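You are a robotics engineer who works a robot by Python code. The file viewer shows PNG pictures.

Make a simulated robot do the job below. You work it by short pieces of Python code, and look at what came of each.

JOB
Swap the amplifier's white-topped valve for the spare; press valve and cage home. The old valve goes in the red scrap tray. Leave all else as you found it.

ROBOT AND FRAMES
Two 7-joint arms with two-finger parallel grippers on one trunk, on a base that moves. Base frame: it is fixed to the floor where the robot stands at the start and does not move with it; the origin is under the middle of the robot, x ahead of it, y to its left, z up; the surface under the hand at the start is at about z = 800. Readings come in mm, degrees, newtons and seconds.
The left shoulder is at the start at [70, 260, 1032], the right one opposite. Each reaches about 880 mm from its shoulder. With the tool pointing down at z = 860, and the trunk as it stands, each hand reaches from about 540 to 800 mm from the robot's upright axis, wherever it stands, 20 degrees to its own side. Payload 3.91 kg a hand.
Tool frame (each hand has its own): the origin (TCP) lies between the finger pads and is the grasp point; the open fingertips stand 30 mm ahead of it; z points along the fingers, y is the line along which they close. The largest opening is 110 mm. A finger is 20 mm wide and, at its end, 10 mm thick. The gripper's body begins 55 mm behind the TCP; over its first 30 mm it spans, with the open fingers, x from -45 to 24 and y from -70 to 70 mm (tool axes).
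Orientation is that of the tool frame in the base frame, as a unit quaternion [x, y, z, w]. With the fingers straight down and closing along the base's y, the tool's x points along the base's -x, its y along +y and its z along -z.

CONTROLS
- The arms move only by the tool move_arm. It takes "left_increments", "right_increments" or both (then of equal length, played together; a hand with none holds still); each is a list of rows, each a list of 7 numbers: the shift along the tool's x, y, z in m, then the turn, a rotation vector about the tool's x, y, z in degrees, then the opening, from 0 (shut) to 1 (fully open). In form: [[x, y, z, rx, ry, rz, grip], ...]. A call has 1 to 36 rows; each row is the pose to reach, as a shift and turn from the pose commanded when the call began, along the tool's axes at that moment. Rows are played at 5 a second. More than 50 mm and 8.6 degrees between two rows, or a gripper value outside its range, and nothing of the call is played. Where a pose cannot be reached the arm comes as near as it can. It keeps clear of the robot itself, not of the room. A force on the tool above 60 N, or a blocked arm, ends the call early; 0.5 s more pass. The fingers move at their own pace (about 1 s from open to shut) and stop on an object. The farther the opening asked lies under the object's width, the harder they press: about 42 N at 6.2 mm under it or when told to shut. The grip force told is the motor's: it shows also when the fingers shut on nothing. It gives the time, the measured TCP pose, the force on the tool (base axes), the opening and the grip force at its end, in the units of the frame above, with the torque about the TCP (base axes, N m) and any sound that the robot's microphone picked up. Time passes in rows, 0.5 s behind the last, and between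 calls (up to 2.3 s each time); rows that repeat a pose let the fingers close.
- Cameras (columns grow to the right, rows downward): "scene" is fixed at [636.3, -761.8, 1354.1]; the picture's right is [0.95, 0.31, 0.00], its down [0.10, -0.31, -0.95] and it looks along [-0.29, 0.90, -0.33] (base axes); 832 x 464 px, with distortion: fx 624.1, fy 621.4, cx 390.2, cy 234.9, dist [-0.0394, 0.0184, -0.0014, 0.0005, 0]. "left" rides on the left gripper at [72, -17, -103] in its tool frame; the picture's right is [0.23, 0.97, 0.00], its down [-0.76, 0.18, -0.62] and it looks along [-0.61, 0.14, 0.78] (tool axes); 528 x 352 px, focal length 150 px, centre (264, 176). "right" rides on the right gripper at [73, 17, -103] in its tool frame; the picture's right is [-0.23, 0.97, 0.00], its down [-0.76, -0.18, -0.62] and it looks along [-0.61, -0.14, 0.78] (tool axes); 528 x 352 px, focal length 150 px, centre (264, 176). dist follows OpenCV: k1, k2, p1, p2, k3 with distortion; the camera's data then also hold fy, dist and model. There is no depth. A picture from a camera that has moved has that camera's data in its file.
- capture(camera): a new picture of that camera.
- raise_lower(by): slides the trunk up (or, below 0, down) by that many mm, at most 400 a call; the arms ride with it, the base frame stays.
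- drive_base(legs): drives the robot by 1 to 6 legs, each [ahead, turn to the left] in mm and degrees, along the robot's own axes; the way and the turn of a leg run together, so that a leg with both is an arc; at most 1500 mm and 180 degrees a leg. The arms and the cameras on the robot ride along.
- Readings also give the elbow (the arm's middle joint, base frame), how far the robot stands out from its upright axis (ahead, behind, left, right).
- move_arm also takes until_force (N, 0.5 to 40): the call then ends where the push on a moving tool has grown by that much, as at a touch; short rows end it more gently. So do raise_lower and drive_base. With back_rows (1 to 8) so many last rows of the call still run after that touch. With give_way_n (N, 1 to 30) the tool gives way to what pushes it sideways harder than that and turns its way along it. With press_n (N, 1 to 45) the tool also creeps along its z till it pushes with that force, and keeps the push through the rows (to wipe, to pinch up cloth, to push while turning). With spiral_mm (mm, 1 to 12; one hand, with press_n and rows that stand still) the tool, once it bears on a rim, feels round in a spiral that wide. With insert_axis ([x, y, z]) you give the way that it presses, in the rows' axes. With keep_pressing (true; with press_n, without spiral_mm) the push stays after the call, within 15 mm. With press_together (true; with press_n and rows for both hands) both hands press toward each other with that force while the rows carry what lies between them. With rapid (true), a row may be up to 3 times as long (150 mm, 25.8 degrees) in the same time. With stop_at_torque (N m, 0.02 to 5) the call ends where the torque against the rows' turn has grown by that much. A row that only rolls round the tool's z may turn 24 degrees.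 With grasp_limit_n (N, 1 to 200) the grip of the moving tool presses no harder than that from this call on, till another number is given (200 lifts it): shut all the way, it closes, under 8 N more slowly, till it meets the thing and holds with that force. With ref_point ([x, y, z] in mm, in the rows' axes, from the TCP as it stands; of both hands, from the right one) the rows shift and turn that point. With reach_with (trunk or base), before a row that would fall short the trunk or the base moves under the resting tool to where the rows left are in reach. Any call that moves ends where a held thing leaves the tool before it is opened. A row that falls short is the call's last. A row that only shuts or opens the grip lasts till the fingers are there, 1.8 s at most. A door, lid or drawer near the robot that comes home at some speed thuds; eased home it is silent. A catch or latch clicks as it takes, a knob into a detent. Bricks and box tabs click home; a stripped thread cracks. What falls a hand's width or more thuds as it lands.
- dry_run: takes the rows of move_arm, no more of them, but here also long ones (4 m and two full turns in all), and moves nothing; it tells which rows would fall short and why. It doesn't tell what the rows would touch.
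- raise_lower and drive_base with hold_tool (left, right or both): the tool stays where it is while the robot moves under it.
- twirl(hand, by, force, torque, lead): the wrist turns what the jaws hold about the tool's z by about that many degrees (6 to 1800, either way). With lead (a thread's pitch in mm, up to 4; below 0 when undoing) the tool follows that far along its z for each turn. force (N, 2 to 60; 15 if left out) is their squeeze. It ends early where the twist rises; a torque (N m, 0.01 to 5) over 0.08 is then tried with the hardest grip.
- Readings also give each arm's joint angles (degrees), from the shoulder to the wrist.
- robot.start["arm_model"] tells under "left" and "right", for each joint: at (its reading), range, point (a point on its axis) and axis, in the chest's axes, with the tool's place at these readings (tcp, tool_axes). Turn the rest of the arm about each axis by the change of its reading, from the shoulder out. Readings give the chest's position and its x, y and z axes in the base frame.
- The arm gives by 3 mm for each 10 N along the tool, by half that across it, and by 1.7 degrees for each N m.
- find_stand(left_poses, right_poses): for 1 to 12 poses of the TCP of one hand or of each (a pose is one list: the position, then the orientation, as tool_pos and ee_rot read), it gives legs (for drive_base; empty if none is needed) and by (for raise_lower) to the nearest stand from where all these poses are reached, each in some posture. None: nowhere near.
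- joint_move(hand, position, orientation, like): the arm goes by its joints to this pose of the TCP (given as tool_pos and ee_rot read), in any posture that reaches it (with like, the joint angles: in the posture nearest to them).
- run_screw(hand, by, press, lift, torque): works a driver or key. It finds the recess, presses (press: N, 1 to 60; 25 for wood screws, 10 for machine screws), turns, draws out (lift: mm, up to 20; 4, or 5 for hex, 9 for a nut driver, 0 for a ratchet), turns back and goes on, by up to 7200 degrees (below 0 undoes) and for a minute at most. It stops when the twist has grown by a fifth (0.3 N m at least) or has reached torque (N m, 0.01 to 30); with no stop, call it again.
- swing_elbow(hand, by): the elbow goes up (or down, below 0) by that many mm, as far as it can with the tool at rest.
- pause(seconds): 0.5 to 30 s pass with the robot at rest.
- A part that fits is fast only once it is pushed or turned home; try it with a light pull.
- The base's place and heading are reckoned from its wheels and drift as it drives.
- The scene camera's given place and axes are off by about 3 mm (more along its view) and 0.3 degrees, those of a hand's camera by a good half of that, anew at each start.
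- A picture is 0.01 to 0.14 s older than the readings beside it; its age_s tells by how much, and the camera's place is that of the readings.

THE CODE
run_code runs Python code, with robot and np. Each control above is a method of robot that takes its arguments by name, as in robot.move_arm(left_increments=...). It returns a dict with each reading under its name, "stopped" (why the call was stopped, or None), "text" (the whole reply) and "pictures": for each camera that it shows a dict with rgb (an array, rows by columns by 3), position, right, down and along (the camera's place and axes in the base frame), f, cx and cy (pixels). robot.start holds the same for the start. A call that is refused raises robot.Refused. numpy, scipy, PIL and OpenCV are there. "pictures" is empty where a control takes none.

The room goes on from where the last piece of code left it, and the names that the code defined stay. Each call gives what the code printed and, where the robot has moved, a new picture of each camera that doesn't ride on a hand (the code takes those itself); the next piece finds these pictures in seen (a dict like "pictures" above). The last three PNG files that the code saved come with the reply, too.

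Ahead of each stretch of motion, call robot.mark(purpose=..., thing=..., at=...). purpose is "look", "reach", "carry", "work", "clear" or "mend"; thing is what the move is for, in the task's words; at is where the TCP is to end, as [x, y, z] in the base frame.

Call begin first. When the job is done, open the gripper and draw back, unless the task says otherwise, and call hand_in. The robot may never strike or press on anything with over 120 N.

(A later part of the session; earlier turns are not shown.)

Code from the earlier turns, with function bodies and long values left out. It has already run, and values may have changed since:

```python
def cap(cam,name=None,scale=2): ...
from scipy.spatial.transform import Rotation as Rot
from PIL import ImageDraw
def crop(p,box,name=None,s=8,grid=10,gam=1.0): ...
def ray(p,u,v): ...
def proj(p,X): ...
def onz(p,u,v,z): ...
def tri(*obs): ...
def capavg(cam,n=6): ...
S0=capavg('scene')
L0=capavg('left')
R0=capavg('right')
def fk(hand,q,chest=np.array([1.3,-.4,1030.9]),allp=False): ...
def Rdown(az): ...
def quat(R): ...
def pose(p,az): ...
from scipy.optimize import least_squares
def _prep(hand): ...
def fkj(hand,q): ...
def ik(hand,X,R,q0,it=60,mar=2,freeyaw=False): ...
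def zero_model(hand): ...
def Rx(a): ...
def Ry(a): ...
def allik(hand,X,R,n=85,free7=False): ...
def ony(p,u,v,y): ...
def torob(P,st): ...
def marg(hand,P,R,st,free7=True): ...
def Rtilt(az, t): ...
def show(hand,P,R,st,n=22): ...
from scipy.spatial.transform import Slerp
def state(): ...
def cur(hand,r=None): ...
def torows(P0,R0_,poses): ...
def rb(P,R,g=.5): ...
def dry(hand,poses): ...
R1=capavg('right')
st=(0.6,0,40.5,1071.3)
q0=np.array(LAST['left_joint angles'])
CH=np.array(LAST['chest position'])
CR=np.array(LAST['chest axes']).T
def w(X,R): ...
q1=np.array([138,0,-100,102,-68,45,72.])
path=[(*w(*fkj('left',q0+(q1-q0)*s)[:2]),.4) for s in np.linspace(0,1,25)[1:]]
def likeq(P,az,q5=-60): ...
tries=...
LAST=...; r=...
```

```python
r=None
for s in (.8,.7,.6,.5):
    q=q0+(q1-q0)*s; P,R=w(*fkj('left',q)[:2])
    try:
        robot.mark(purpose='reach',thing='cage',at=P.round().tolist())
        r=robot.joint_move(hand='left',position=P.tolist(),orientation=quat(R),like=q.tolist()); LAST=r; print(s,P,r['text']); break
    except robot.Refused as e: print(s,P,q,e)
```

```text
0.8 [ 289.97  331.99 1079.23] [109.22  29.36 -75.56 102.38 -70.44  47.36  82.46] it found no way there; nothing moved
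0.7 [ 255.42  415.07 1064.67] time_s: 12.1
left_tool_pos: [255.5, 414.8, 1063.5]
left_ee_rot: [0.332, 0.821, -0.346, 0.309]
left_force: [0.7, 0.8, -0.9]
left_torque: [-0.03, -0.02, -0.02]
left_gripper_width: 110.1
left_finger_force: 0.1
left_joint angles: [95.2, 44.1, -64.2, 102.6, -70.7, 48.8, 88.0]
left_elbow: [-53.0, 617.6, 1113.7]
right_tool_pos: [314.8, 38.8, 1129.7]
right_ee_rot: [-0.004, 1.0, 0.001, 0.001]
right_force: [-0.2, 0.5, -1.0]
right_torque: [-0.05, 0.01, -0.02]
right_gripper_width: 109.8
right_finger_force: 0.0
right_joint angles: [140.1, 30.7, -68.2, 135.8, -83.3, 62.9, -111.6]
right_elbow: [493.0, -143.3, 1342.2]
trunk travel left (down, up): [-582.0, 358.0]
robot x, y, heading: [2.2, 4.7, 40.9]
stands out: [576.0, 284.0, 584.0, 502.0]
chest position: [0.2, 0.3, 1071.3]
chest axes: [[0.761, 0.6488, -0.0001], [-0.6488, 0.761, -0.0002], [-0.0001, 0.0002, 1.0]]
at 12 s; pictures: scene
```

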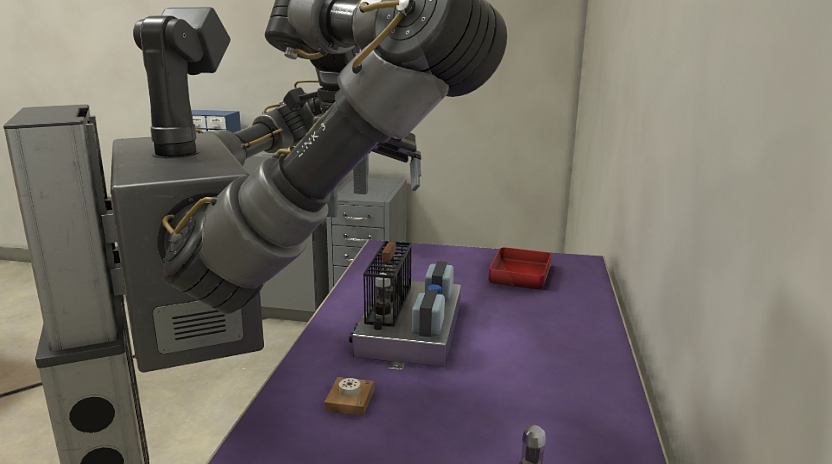

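```python
from scipy.interpolate import PchipInterpolator, CubicSpline
from scipy.ndimage import gaussian_filter1d
CMD={'left':(np.array(P,float),R,1.0),'right':(*cur('right'),1.0)}
def sync(hand):
    CMD[hand]=(*cur(hand),CMD[hand][2])
def plan(hand,wps,v=36,wv=7.,blend=25,n=None,start=None):
    W=[start or CMD[hand]]+[(np.array(p,float),R,g) for p,R,g in wps]
    c=[0]
    for a,b in zip(W,W[1:]):
        c.append(c[-1]+max(np.linalg.norm(b[0]-a[0]),np.degrees(Rot.from_matrix(a[1].T@b[1]).magnitude())*v/wv,1e-3))
    c=np.array(c); s=np.linspace(0,c[-1],600)
    Pp=np.stack([np.interp(s,c,[x[0][k] for x in W]) for k in range(3)],1); G=np.interp(s,c,[x[2] for x in W])
    Qq=Slerp(c,Rot.from_matrix([x[1] for x in W]))(np.clip(s,0,c[-1])).as_quat()
    for i in range(1,len(Qq)):
        if Qq[i]@Qq[i-1]<0: Qq[i]*=-1
    A=np.c_[Pp,Qq]
    if len(W)>2 and blend:
        sg=min(blend/c[-1]*600,100); pad=np.r_[2*A[0]-A[:0:-1],A,2*A[-1]-A[-2::-1]]; A=gaussian_filter1d(pad,sg,axis=0)[599:1199]
    N=n or max(2,int(np.ceil(c[-1]/v+1.6)))
    sp=np.minimum(1,np.minimum(np.arange(1,N+1),np.arange(N,0,-1))*.4); u=np.cumsum(sp)/sp.sum()*c[-1]
    B=np.stack([np.interp(u,s,A[:,k]) for k in range(7)],1); Gs=np.interp(u,s,G)
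    return [(b[:3],Rot.from_quat(b[3:]).as_matrix(),float(g)) for b,g in zip(B,Gs)]
def brief(r,hands=('left','right')):
    for h in hands:
        P,R=cur(h,r); print(h,'pos',P,'az %.1f'%np.degrees(np.arctan2(R[1,0],R[0,0])),'z',R[:,2].round(3).tolist(),'F',r[h+'_force'],'T',r[h+'_torque'],'w',r[h+'_gripper_width'],'gf',r[h+'_finger_force'],'q',r[h+'_joint angles'])
    ex=[l for l in r['text'].split('\n') if not l.startswith(('left_','right_','trunk','robot x','stands','chest axes'))  or 'mean' in l]
    print('  stopped:',r['stopped'],ex)
def play(quiet=False,**kw):
    global LAST
    paths={h:kw.pop(h) for h in('left','right') if h in kw}
    r=robot.move_arm(**{h+'_increments':torows(CMD[h][0],CMD[h][1],p) for h,p in paths.items()},**kw); LAST=r
    for h,p in paths.items():
        CMD[h]=(np.array(p[-1][0],float),p[-1][1],p[-1][2])
        if r['stopped'] or 'press_n' in kw or 'give_way_n' in kw: sync(h)
    if not quiet: brief(r,paths.keys())
    return r
def dryp(hand,path):
    r=robot.dry_run(**{hand+'_increments':torows(CMD[hand][0],CMD[hand][1],path)}); print('dry',hand,r['text']); return 'every row is in reach' in r['text']
pth=plan('left',[((308,243,1020),Rdown(96),.36)])
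if dryp('left',pth+[((308,243,978),Rdown(96),.36)]):
    robot.mark(purpose='reach',thing='cage',at=[308,243,1020])
    play(left=pth)
    L1=capavg('left'); crop(L1,(120,0,400,200),'a.png',6)
    S1=capavg('scene'); crop(S1,(330,150,480,345),'b.png',6,gam=.8)
```

```text
dry left every row is in reach
left pos [ 307.   242.9 1019.5] az 96.0 z [-0.001, 0.001, -1.0] F [-0.1, -0.6, -0.3] T [0.04, -0.03, -0.01] w 39.1 gf 0.1 q [131.8, 0.1, -98.1, 107.3, -68.2, 37.4, 77.1]
  stopped: None ['time_s: 15.2', "left joints allow a turn about the tool's z of: [260.0, -90.0]", 'chest position: [0.5, -0.1, 1071.9]']
at 15 s; pictures: scene, a.png, b.png
```

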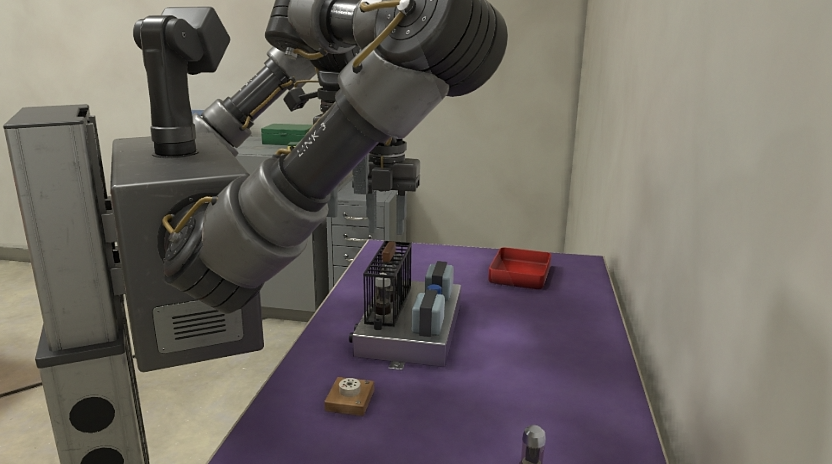

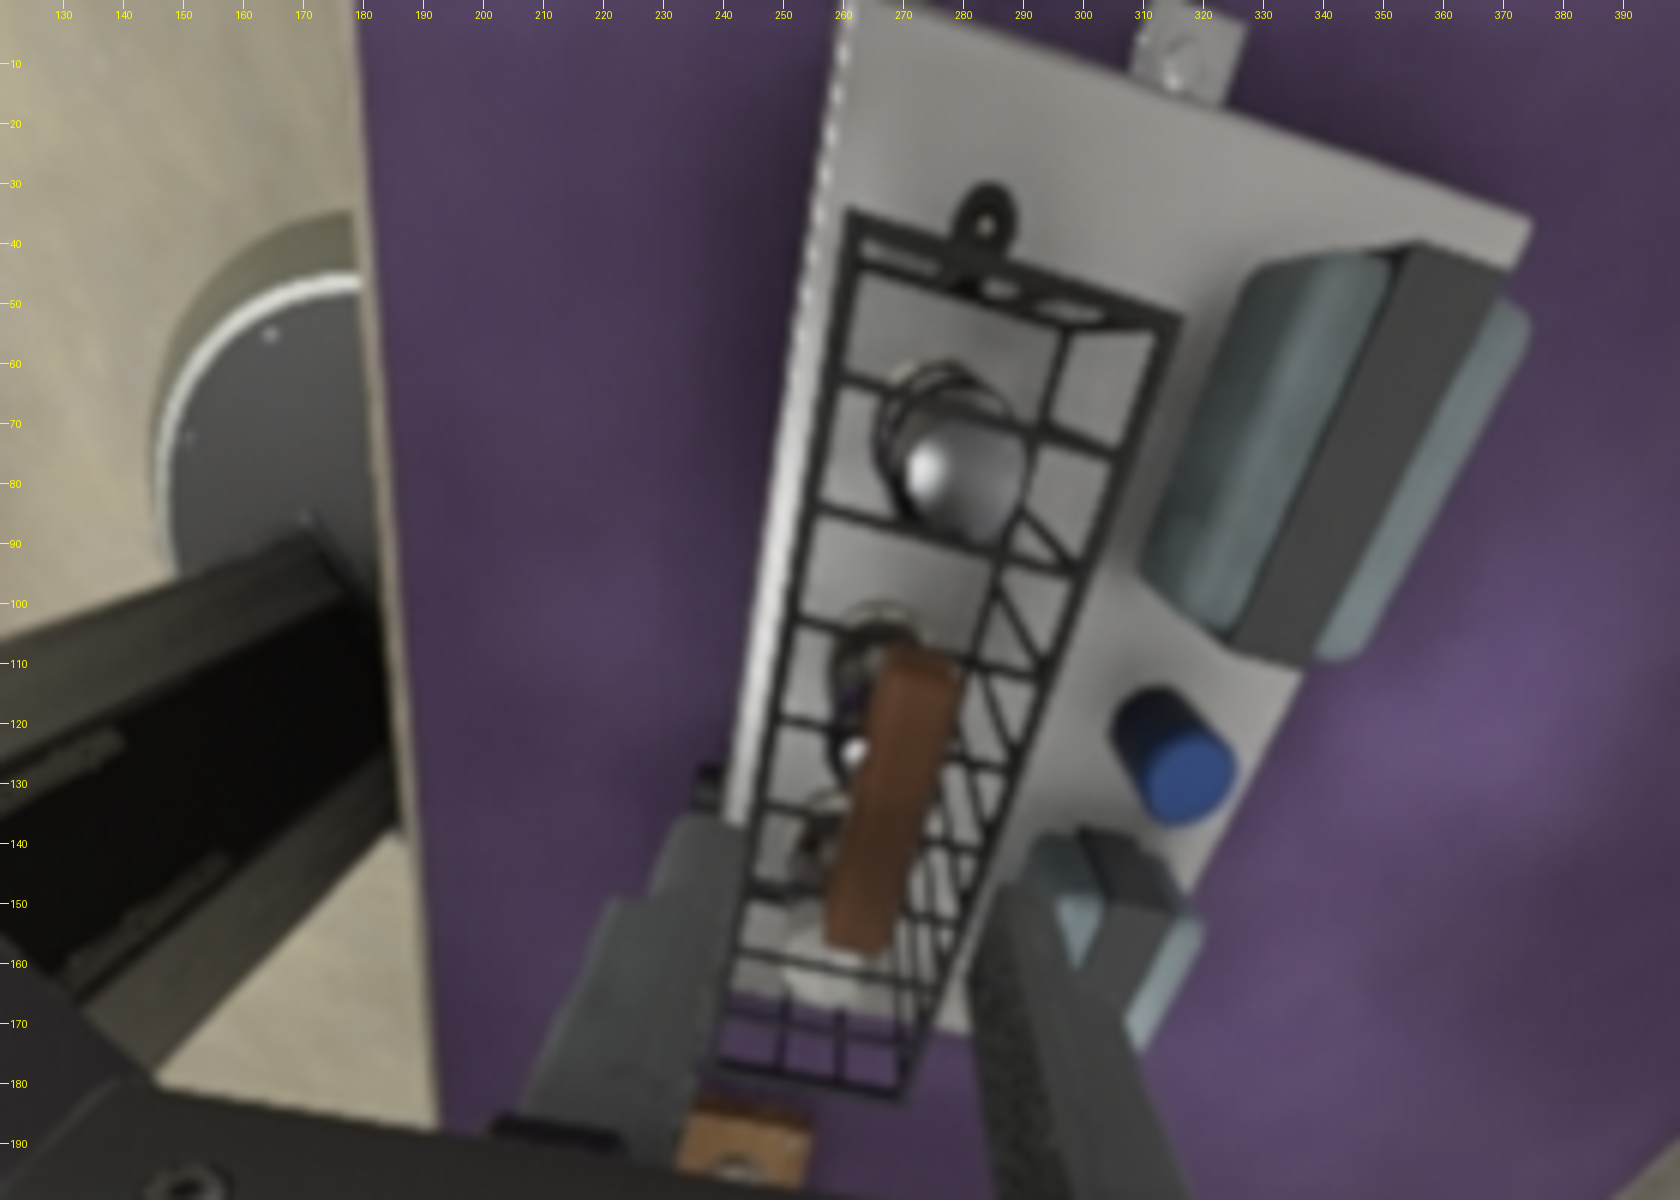

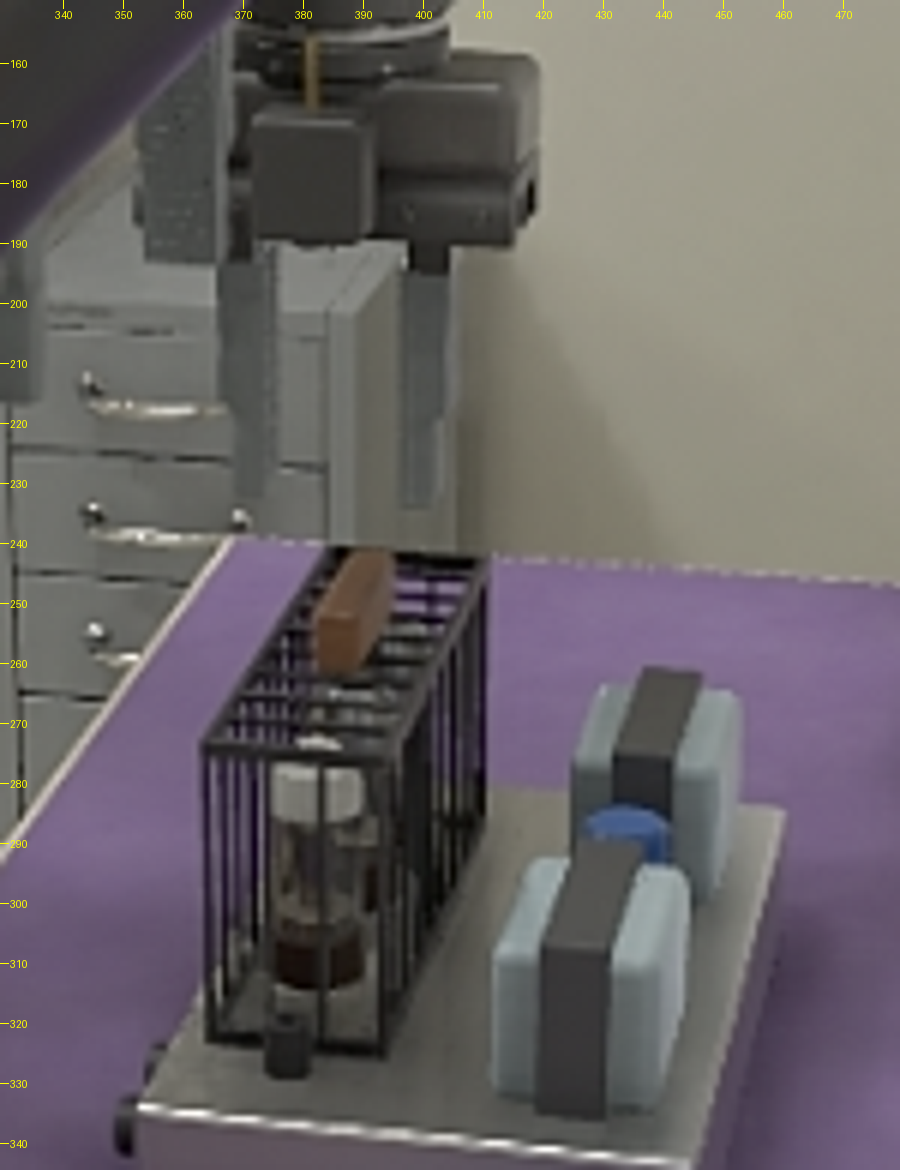

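```python
def tool2w(hand,v,r=None):
    P,R=cur(hand,r); return P+np.atleast_2d(v)@R.T
tips=tool2w('left',[[10,-19.5,30],[10,19.5,30],[10,-29.5,30],[10,29.5,30],[-10,-19.5,30],[-10,19.5,30],[-10,-29.5,30],[-10,29.5,30]])
print(proj(L1,tips),proj(S1,tips))
for nm,o in dict(c1=((S0,363.5,273.5),(L1,238.3,176.7)),c2=((S0,395,275.5),(L1,269.7,182.3)),c3=((S0,410.5,242.5),(L1,315,53.5)),c4=((S0,384.5,241),(L1,261.7,36)),blue=((S0,434,287),(L1,317.7,129.5))).items(): print(nm,tri(*o))
for z in (944,947):
    C=np.array([onz(L1,u,v,z) for u,v in((238.3,176.7),(269.7,182.3),(315,53.5),(261.7,36))]); print(C,C.mean(0),np.degrees(np.arctan2(*(C[2]+C[3]-C[0]-C[1])[1::-1])))
H=np.array([onz(L1,u,v,965) for u,v in((257,157.5),(267,159.5),(279.5,112),(266,109))]); print(H,H.mean(0))
print(onz(L1,283.7,36.7,867))
def over(p,box,curves,name,s=8,gam=.8,pts=None):
    im=crop(p,box,None,s,gam=gam); d=ImageDraw.Draw(im)
    for c in curves:
        uv=(np.atleast_2d(proj(p,c))-[box[0],box[1]]+.5)*s
        if len(uv)>1: d.line([tuple(x) for x in uv],fill=(0,255,0))
    if pts is not None:
        for x,y in (np.atleast_2d(proj(p,pts))-[box[0],box[1]]+.5)*s: d.ellipse([x-2,y-2,x+2,y+2],fill=(0,255,255))
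    if name: im.save(name)
    return im
over(L1,(215,95,315,190),[],'a.png',10,pts=tips); over(S1,(355,205,420,280),[],'b.png',12,pts=tips)
```

```text
[[244.48 137.86]
 [284.13 146.46]
 [233.82 135.54]
 [293.82 148.56]
 [241.55 155.8 ]
 [278.27 163.12]
 [231.71 153.83]
 [287.28 164.91]] [[377.13 232.09]
 [398.24 233.53]
 [371.76 231.72]
 [403.7  233.9 ]
 [374.62 235.62]
 [396.07 237.12]
 [369.17 235.24]
 [401.61 237.5 ]]
c1 (array([292.9, 163.8, 943. ]), [array([0.9, 0.2]), array([-1. ,  0.1])])
c2 (array([344.6, 170.4, 943.5]), [array([-0.7,  0.1]), array([0.7, 0. ])])
c3 (array([327. , 330.5, 946.5]), [array([0., 0.]), array([ 0.1, -0. ])])
c4 (array([276.8, 325.4, 945.9]), [array([0.5, 0. ]), array([-1., -0.])])
blue (array([393.2, 256.4, 892.4]), [array([-0.2,  0.1]), array([0.2, 0. ])])
[[294.23 165.21 944.  ]
 [343.25 170.47 944.  ]
 [327.59 330.76 944.  ]
 [277.56 325.84 944.  ]] [310.66 248.07 944.  ] 95.75115343041772
[[294.06 167.7  947.  ]
 [342.26 172.87 947.  ]
 [326.87 330.47 947.  ]
 [277.68 325.64 947.  ]] [310.22 249.17 947.  ] 95.75115343041773
[[307.72 219.58 965.  ]
 [320.18 220.91 965.  ]
 [312.98 277.45 965.  ]
 [299.3  275.67 965.  ]] [310.05 248.4  965.  ]
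[300.76 339.55 867.  ]
at 15 s; pictures: a.png, b.png
```

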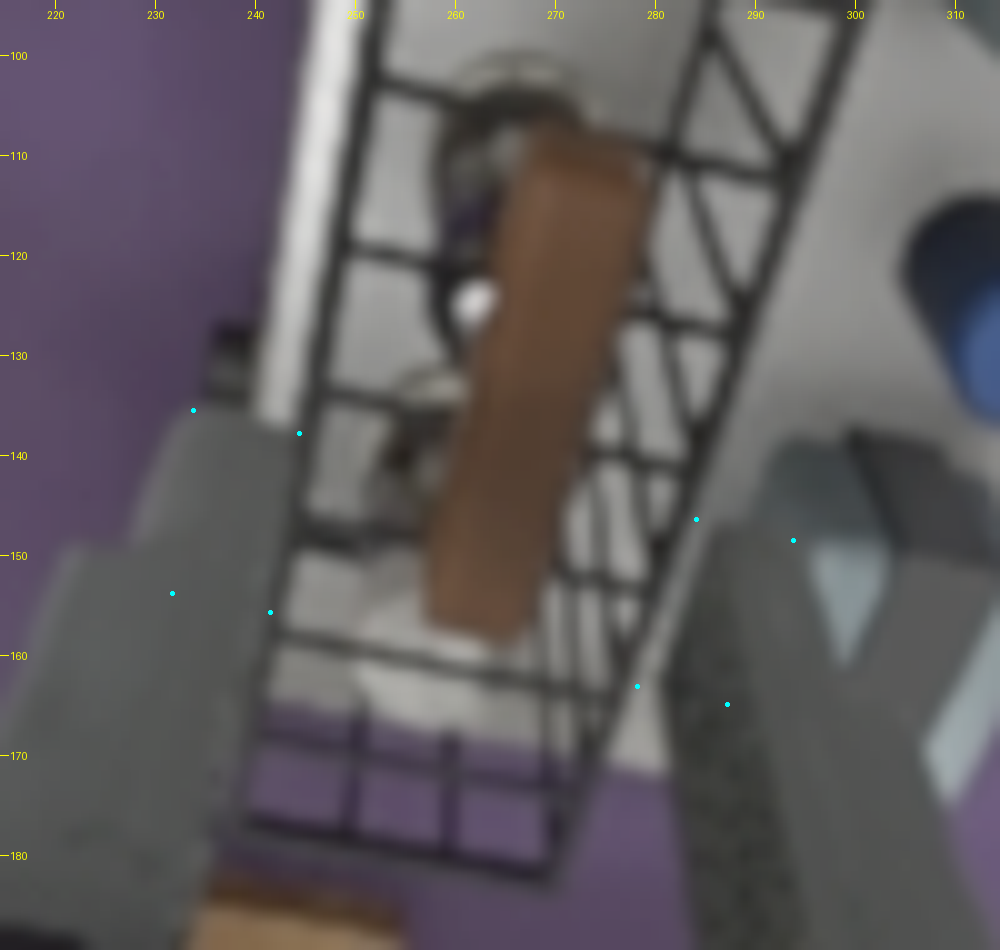

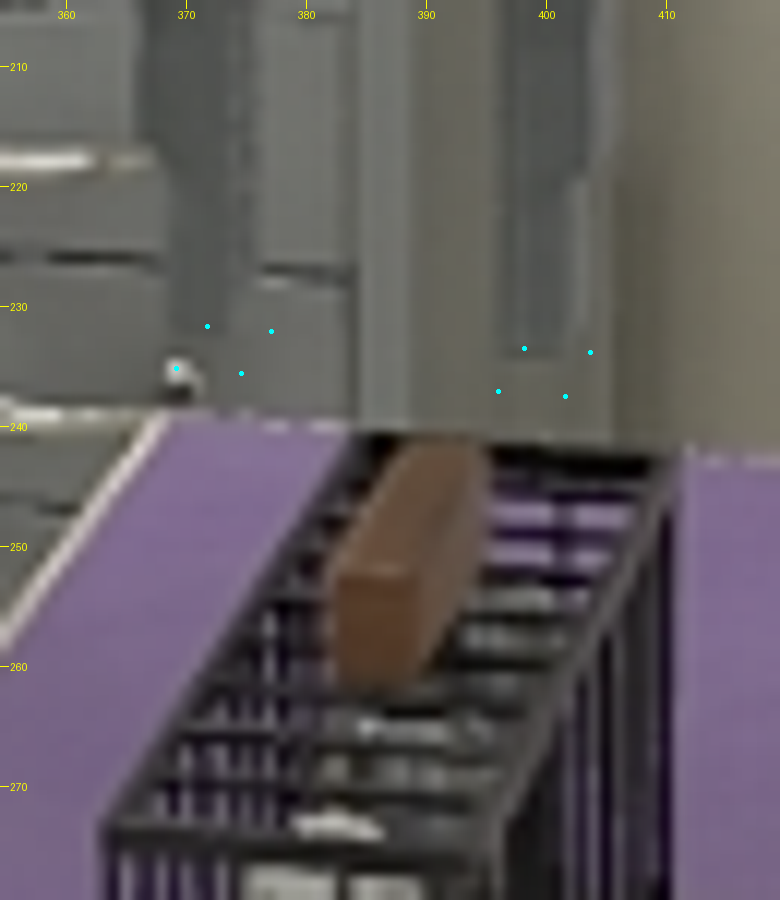

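```python
PIC={'S0':(S0,'s',0),'L0':(L0,'l',0),'R0':(R0,'r',0),'R1':(R1,'r',1),'L1':(L1,'l',1)}
OBS={'tsock':[('S0',349.2,383),('R0',247.8,104.7),('R1',246.7,104.4)],
'ch1':[('S0',352.7,333.8),('R0',297.3,72.3),('R1',296,72.3)],
'ch2':[('S0',444.5,343.5),('R0',307.8,137.5),('R1',306.7,137.5)],
'ch3':[('S0',460,284.5),('L0',242.5,107.7),('L1',375,36.5)],
'ch4':[('R0',431.5,19),('L0',245.3,10.2),('R1',429.5,20.8)],
'c1':[('S0',363.7,273.5),('R0',333.5,74),('L1',238.3,176.7),('R1',332.3,74.3)],
'c2':[('S0',395,275.5),('R0',334.5,106.5),('L0',84.5,33),('L1',269.7,182.3),('R1',333.3,106.7)],
'c3':[('S0',410.3,242.5),('R0',443,71),('L0',208.5,51.5),('L1',315,53.5),('R1',440.5,72)],
'c4':[('S0',384.5,241),('R0',456.5,28.7),('L1',261.7,36),('R1',454,30.3)],
'cb1':[('S0',364.3,322.5),('R0',318,71),('R1',316.7,71.3)],
'cb2':[('S0',393.3,325),('R0',320.5,96),('R1',319.2,96.3)],
'bush1':[('S0',377.5,319),('R0',314.5,86.3),('R1',313.3,86.6)],
'bush2':[('L0',226.7,36),('L1',283.7,36.7)],
'blue':[('S0',434,287),('R0',365.8,114),('L0',175,84.5),('L1',317.7,129.5),('R1',364.3,114.5)],
'tab1':[('S0',396,364.5),('R0',295,105.5)],
'tab2':[('L0',250.7,66),('L1',316.5,10.5)],
}
tp=lambda h,v,r: tool2w(h,v,r)[0]
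FIX=[('S0',tp('left',[-10,-24.5,30],LAST),371,232.5),('S0',tp('left',[-10,24.5,30],LAST),398.7,234.2),
('S0',tp('left',[0,-65,30],robot.start),445.2,164.6),('S0',tp('left',[0,55,30],robot.start),458.4,152.2),
('S0',tp('right',[0,-65,30],robot.start),327,216.2),('S0',tp('right',[0,55,30],robot.start),359.5,193.7),
('L1',tp('left',[10,-24.5,30],LAST),238.7,136),('L1',tp('left',[10,24.5,30],LAST),290,147.2)]
def adj(p,e,odo=None):
    q=dict(p); A=np.c_[p['right'],p['down'],p['along']]; A=Rot.from_matrix(A).as_matrix()
    pos=p['position']+A@e[:3]; A=A@Rot.from_rotvec(np.radians(e[3:6])).as_matrix()
    if odo is not None:
        Z=Rot.from_euler('z',odo[2],degrees=True).as_matrix(); pos=Z@pos+[odo[0],odo[1],0]; A=Z@A
    q.update(position=pos,right=A[:,0],down=A[:,1],along=A[:,2],cx=p['cx']-.5,cy=p['cy']-.5); return q
def bundle(verbose=True):
    global E,PT,CP
    names=list(OBS); X0=np.array([tri(*[(PIC[k][0],u,v) for k,u,v in OBS[n]])[0] for n in names]); pk=list(PIC)
    n0=21+6*len(pk)
    def pics(x):
        e={'s':x[:6],'l':x[6:12],'r':x[12:18]}
        return e,{k:adj(p,e[c]+x[21+6*pk.index(k):27+6*pk.index(k)],x[18:21] if (ep==0 and c!='s') else None) for k,(p,c,ep) in PIC.items()}
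    sig=np.r_[3,3,5,.3,.3,.3,[1.7,1.7,2.5,.2,.2,.2]*2,1,1,.2,[.4,.4,.4,.1,.1,.1]*len(pk)]
    def f(x):
        e,C=pics(x); X=x[n0:].reshape(-1,3); r=[x[:n0]/sig]
        for n,Xi in zip(names,X):
            for k,u,v in OBS[n]: r.append((proj(C[k],Xi)-[u,v])/.5)
        for k,Xi,u,v in FIX: r.append((proj(C[k],Xi)-[u,v])/.6)
        return np.concatenate(r)
    s=least_squares(f,np.r_[np.zeros(n0),X0.ravel()],loss='soft_l1',f_scale=2)
    E,CP=pics(s.x); PT=dict(zip(names,s.x[n0:].reshape(-1,3)))
    if verbose:
        print(E,s.x[18:21],'rms',np.sqrt(np.mean(s.fun[n0:]**2))*.5)
        for n in names: print(n,PT[n],np.abs([proj(CP[k],PT[n])-[u,v] for k,u,v in OBS[n]]).max().round(1))
        print([(proj(CP[k],Xi)-[u,v]).round(1).tolist() for k,Xi,u,v in FIX])
bundle()
C=np.array([PT[k] for k in('c1','c2','c3','c4')]); print(C.mean(0),np.degrees(np.arctan2(*(C[2]+C[3]-C[0]-C[1])[1::-1])))
print(tri((CP['S0'],385.5,252),(CP['L1'],262,158.5)), ony(CP['S0'],385.5,262,216))
```

```text
{'s': array([-0.79,  0.94,  4.39, -0.21,  0.04, -0.13]), 'l': array([-0.93, -1.04,  2.33, -0.15,  0.03,  0.13]), 'r': array([ 0.56,  2.67,  1.03,  0.01,  0.09, -0.1 ])} [-0.38  0.33  0.11] rms 0.2833750773976883
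tsock [330.03  -5.19 829.95] 0.1
ch1 [288.83 118.12 843.55] 0.1
ch2 [444.32 133.68 843.68] 0.2
ch3 [419.78 380.85 842.58] 0.6
ch4 [263.   363.54 841.46] 0.6
c1 [294.21 160.16 938.45] 0.4
c2 [346.03 164.82 939.35] 1.4
c3 [328.23 329.4  940.45] 0.3
c4 [277.5  324.49 939.61] 0.3
cb1 [295.7 160.3 845.7] 0.8
cb2 [346.08 166.04 845.98] 0.3
bush1 [321.09 149.82 860.97] 0.6
bush2 [302.42 338.55 856.48] 0.3
blue [395.3  253.02 887.4 ] 0.3
tab1 [366.96 113.3  800.91] 0.1
tab2 [339.13 384.77 802.79] 0.0
[[0.3, -0.6], [-0.3, -0.4], [-0.2, 0.6], [-0.1, 0.4], [0.4, 0.2], [-0.4, -0.2], [0.5, 0.2], [-0.2, -0.2]]
[311.49 244.72 939.47] 95.99017217723203
(array([314.8, 216.5, 959.9]), [array([0., 0.]), array([-0.1, -0. ])]) [314.95 216.   941.05]
at 15 s; pictures: none, as the robot has not moved
```

```python
G=np.array([311.7,245.2,975.])
robot.mark(purpose='reach',thing='cage',at=G.tolist())
pth=plan('left',[(G+[0,0,20],Rdown(96),.3),(G,Rdown(96),.25)],v=14,blend=8)
r=play(left=pth+[(G,Rdown(96),.25),(G,Rdown(96),0)])
CAGE_HOME=(CMD['left'],cur('left'),r['left_force'],r['left_torque'])
L2=capavg('left'); crop(L2,(150,0,400,220),'a.png',5)
S2=capavg('scene',10); crop(S2,(340,205,430,345),'b.png',8,gam=.8)
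```

```text
left pos [312.2 245.  975.3] az 95.9 z [-0.006, 0.003, -1.0] F [1.3, -0.5, 0.8] T [0.01, 0.07, 0.06] w 13.3 gf 42.1 q [126.7, -0.8, -100.2, 109.2, -66.9, 31.3, 78.6]
  stopped: None ['time_s: 17.0', 'left_mean force: [-0.16, 0.09, -0.11]', 'right_mean force: [0.07, -0.14, 0.16]', "left joints allow a turn about the tool's z of: [260.0, -90.0]", 'chest position: [0.5, 0.1, 1071.9]']
at 17 s; pictures: scene, a.png, b.png
```

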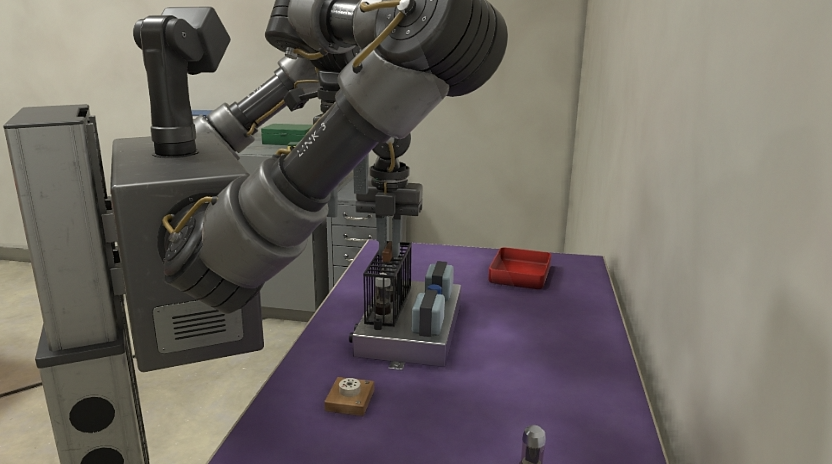

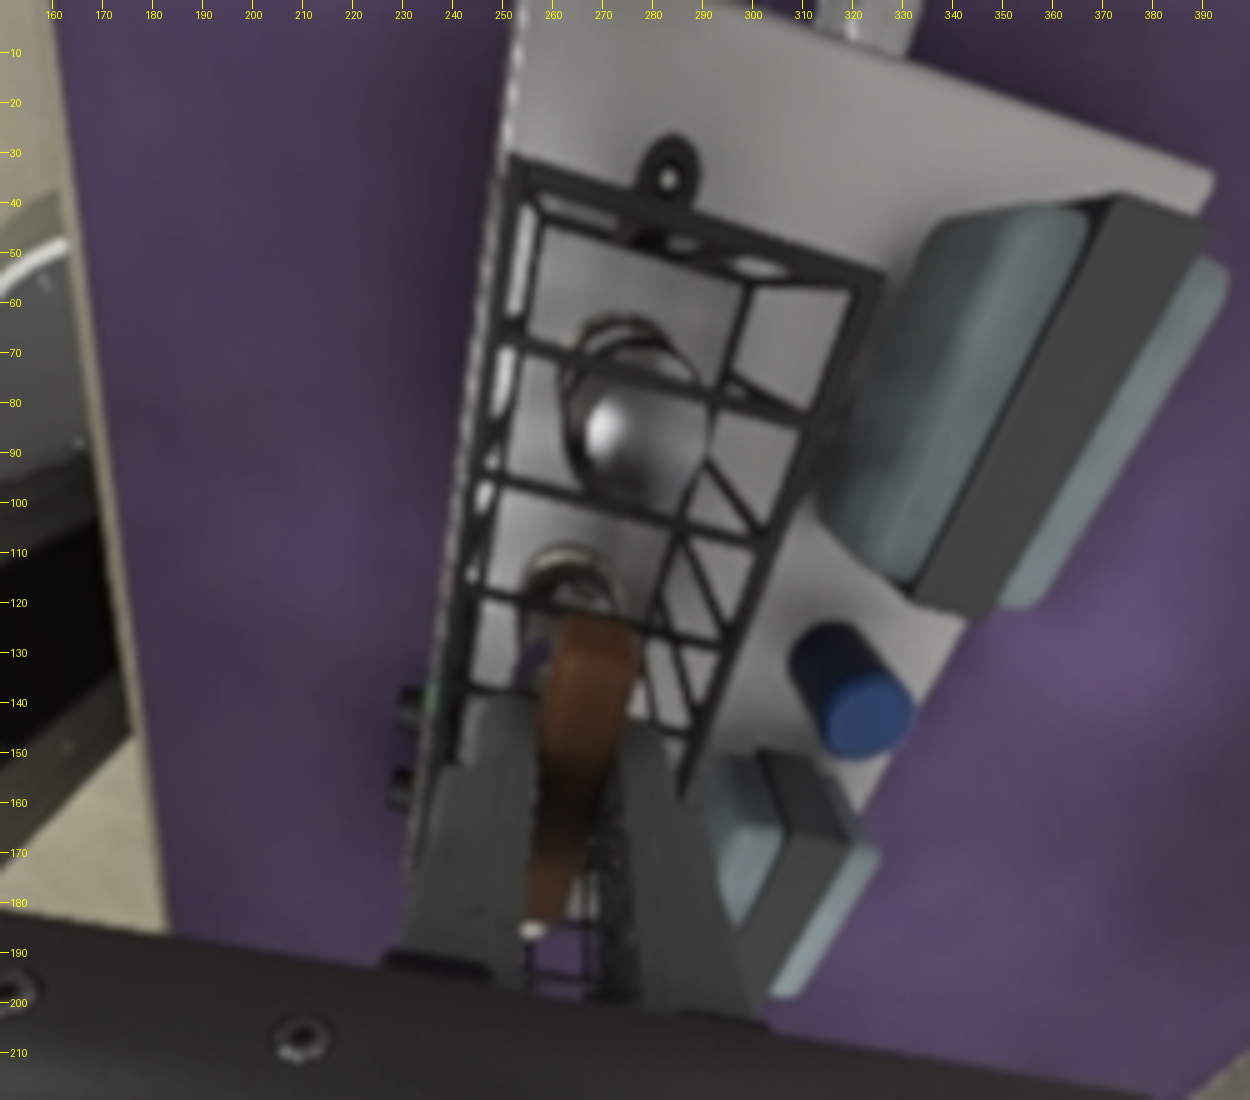

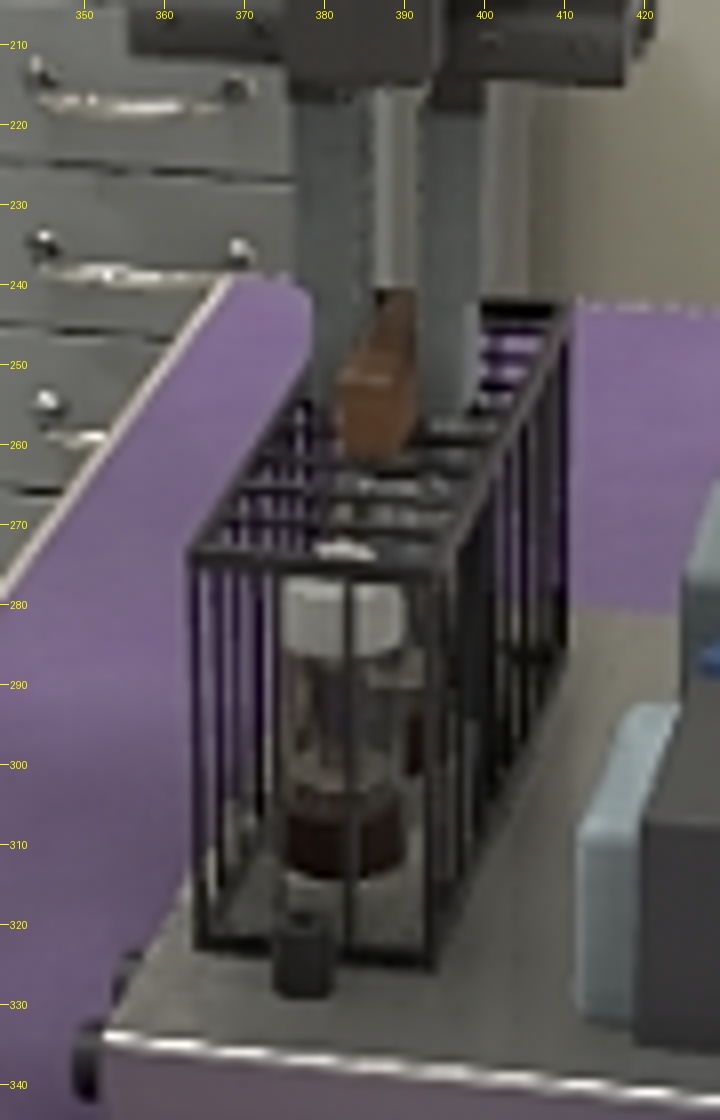

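```python
robot.mark(purpose='work',thing='cage',at=(G+[0,0,28]).tolist())
r=play(left=[(G+[0,0,z],Rdown(96),0) for z in (2,4,7,10,14,18,23,28)],until_force=35)
L3=capavg('left'); crop(L3,(150,0,400,220),'a.png',5)
S3=capavg('scene',10); crop(S3,(340,205,430,345),'b.png',8,gam=.8)
```

```text
left pos [ 313.   246.  1003.3] az 95.9 z [-0.006, 0.003, -1.0] F [-0.4, 0.5, -1.1] T [0.02, 0.0, 0.04] w 13.1 gf 42.1 q [129.6, -0.3, -98.7, 107.2, -68.5, 35.2, 76.8]
  stopped: None ['time_s: 19.2', "left joints allow a turn about the tool's z of: [260.0, -90.0]", 'chest position: [0.6, 0.1, 1071.9]', 'heard: pop']
at 19 s; pictures: scene, a.png, b.png
```

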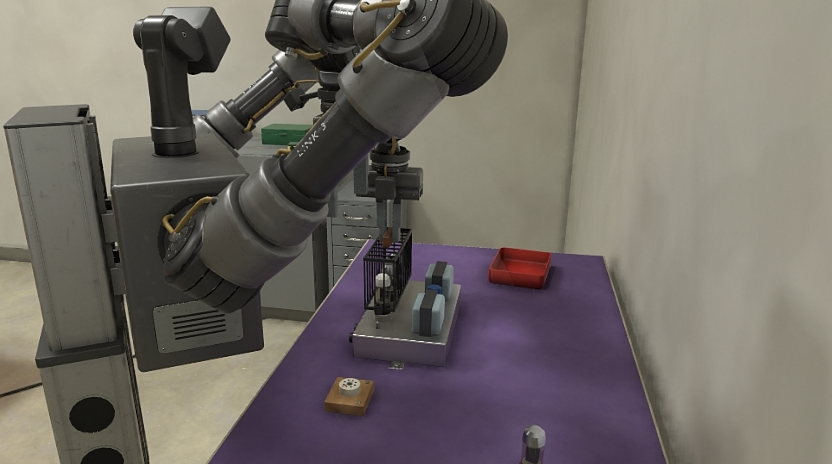

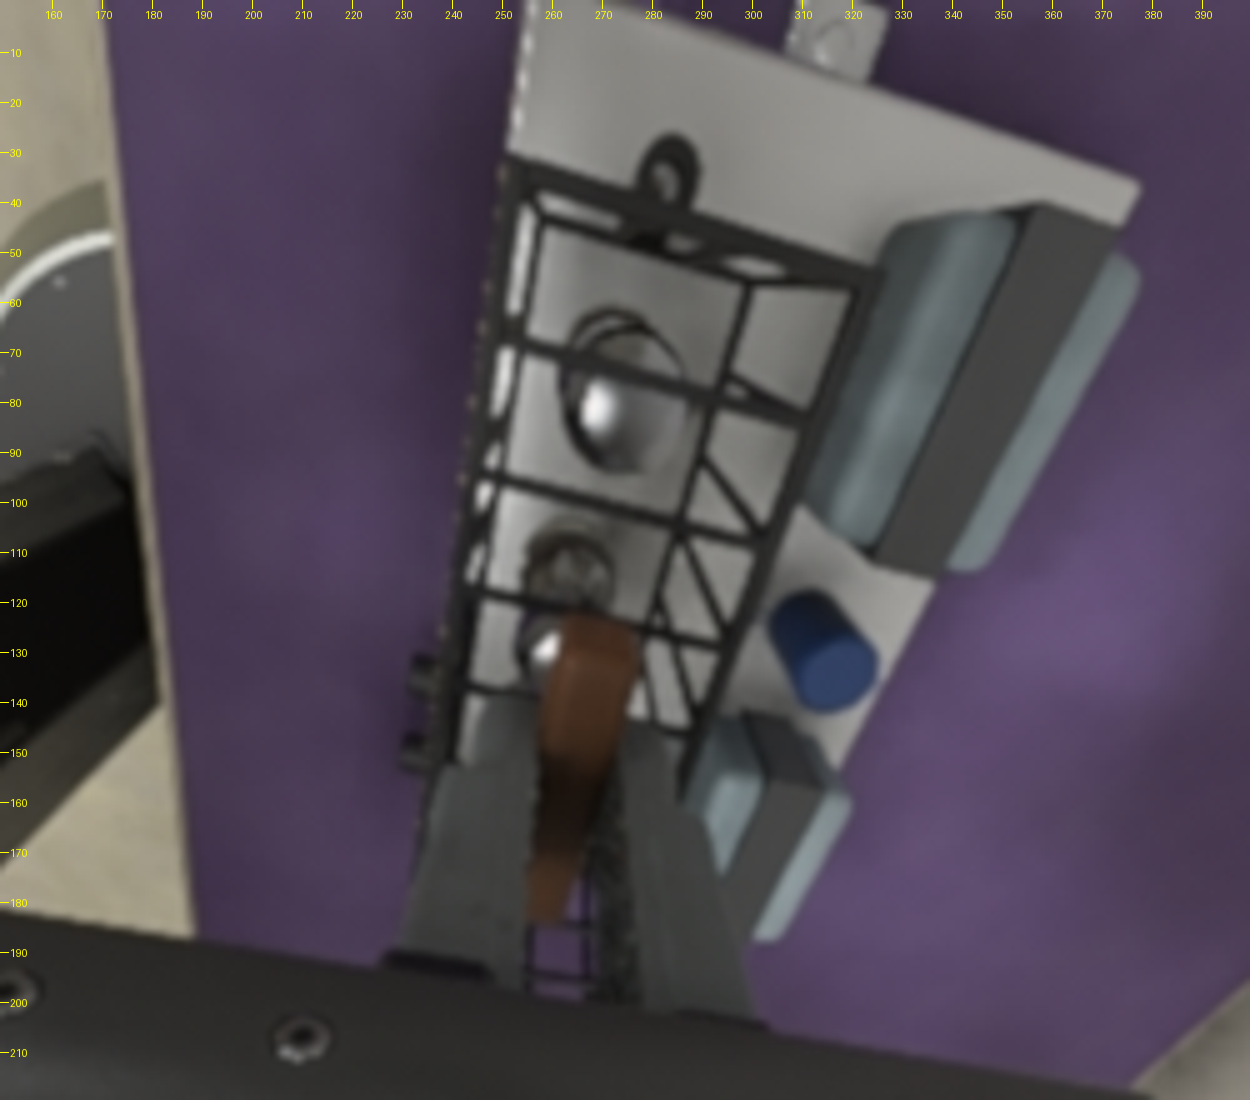

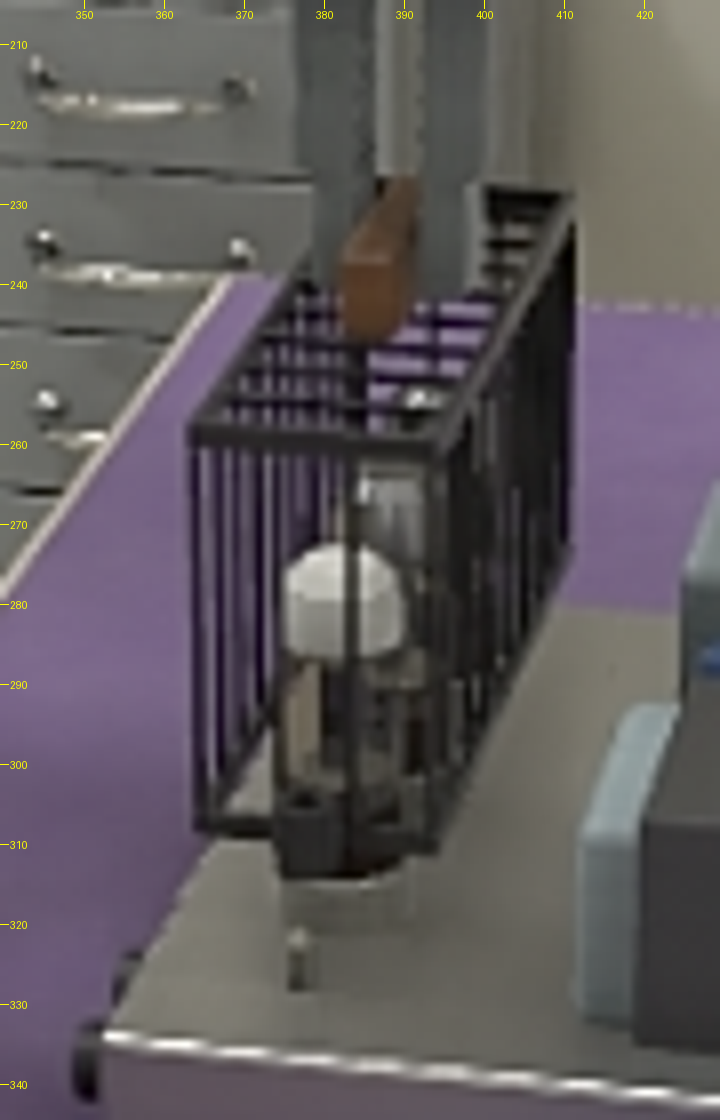

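```python
PARK=np.array([200,505,1060.])
pl_=plan('left',[(G+[0,0,125],Rdown(96),0),((285,320,1100),Rdown(96),0),(PARK,Rdown(96),0)],v=30,blend=14)
print(np.array([p[0] for p in pl_]))
HOV=np.array([317.5,185,995.])
pr_=plan('right',[(HOV,Rdown(165),.45)],v=30)
pr_=[CMD['right']]*(len(pl_)-len(pr_)+2)+pr_; pl_=pl_+[pl_[-1]]*2
d=robot.dry_run(left_increments=torows(*CMD['left'][:2],pl_),right_increments=torows(*CMD['right'][:2],pr_)); print(d['text'],len(pl_))
if 'every row' in d['text']:
    robot.mark(purpose='carry',thing='cage',at=PARK.tolist())
    r=play(left=pl_,right=pr_)
    R4=capavg('right'); crop(R4,(170,40,380,200),'a.png',7,gam=.8); R4r=r
    S4=capavg('scene',10); crop(S4,(340,205,430,345),'b.png',8,gam=.8)
```

```text
[[ 311.7   245.2  1014.46]
 [ 311.7   245.2  1037.38]
 [ 311.69  245.23 1065.99]
 [ 310.58  248.34 1091.35]
 [ 303.76  267.43 1099.72]
 [ 294.22  294.15 1099.97]
 [ 284.14  320.82 1098.8 ]
 [ 272.76  346.62 1094.23]
 [ 261.03  372.17 1088.72]
 [ 249.3   397.71 1083.2 ]
 [ 237.56  423.26 1077.67]
 [ 225.82  448.8  1072.15]
 [ 214.08  474.35 1066.63]
 [ 204.69  494.78 1062.21]
 [ 200.    505.   1060.  ]]
every row is in reach 17
left pos [ 202.1  504.5 1060. ] az 96.0 z [-0.003, -0.003, -1.0] F [-0.5, 0.1, -0.4] T [-0.01, -0.02, 0.01] w 13.1 gf 41.8 q [142.4, 28.9, -123.1, 105.7, -74.6, 41.7, 34.6]
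right pos [317.4 183.9 994.5] az 165.2 z [-0.001, -0.006, -1.0] F [-0.8, -0.1, 0.2] T [0.01, 0.02, 0.0] w 49.0 gf 0.0 q [127.0, 12.3, -92.5, 125.9, -71.5, 32.3, -96.6]
  stopped: None ['time_s: 23.1', "left joints allow a turn about the tool's z of: [210.0, -130.0]", "right joints allow a turn about the tool's z of: [260.0, -70.0]", 'chest position: [0.3, 0.4, 1071.5]']
at 23 s; pictures: scene, a.png, b.png
```

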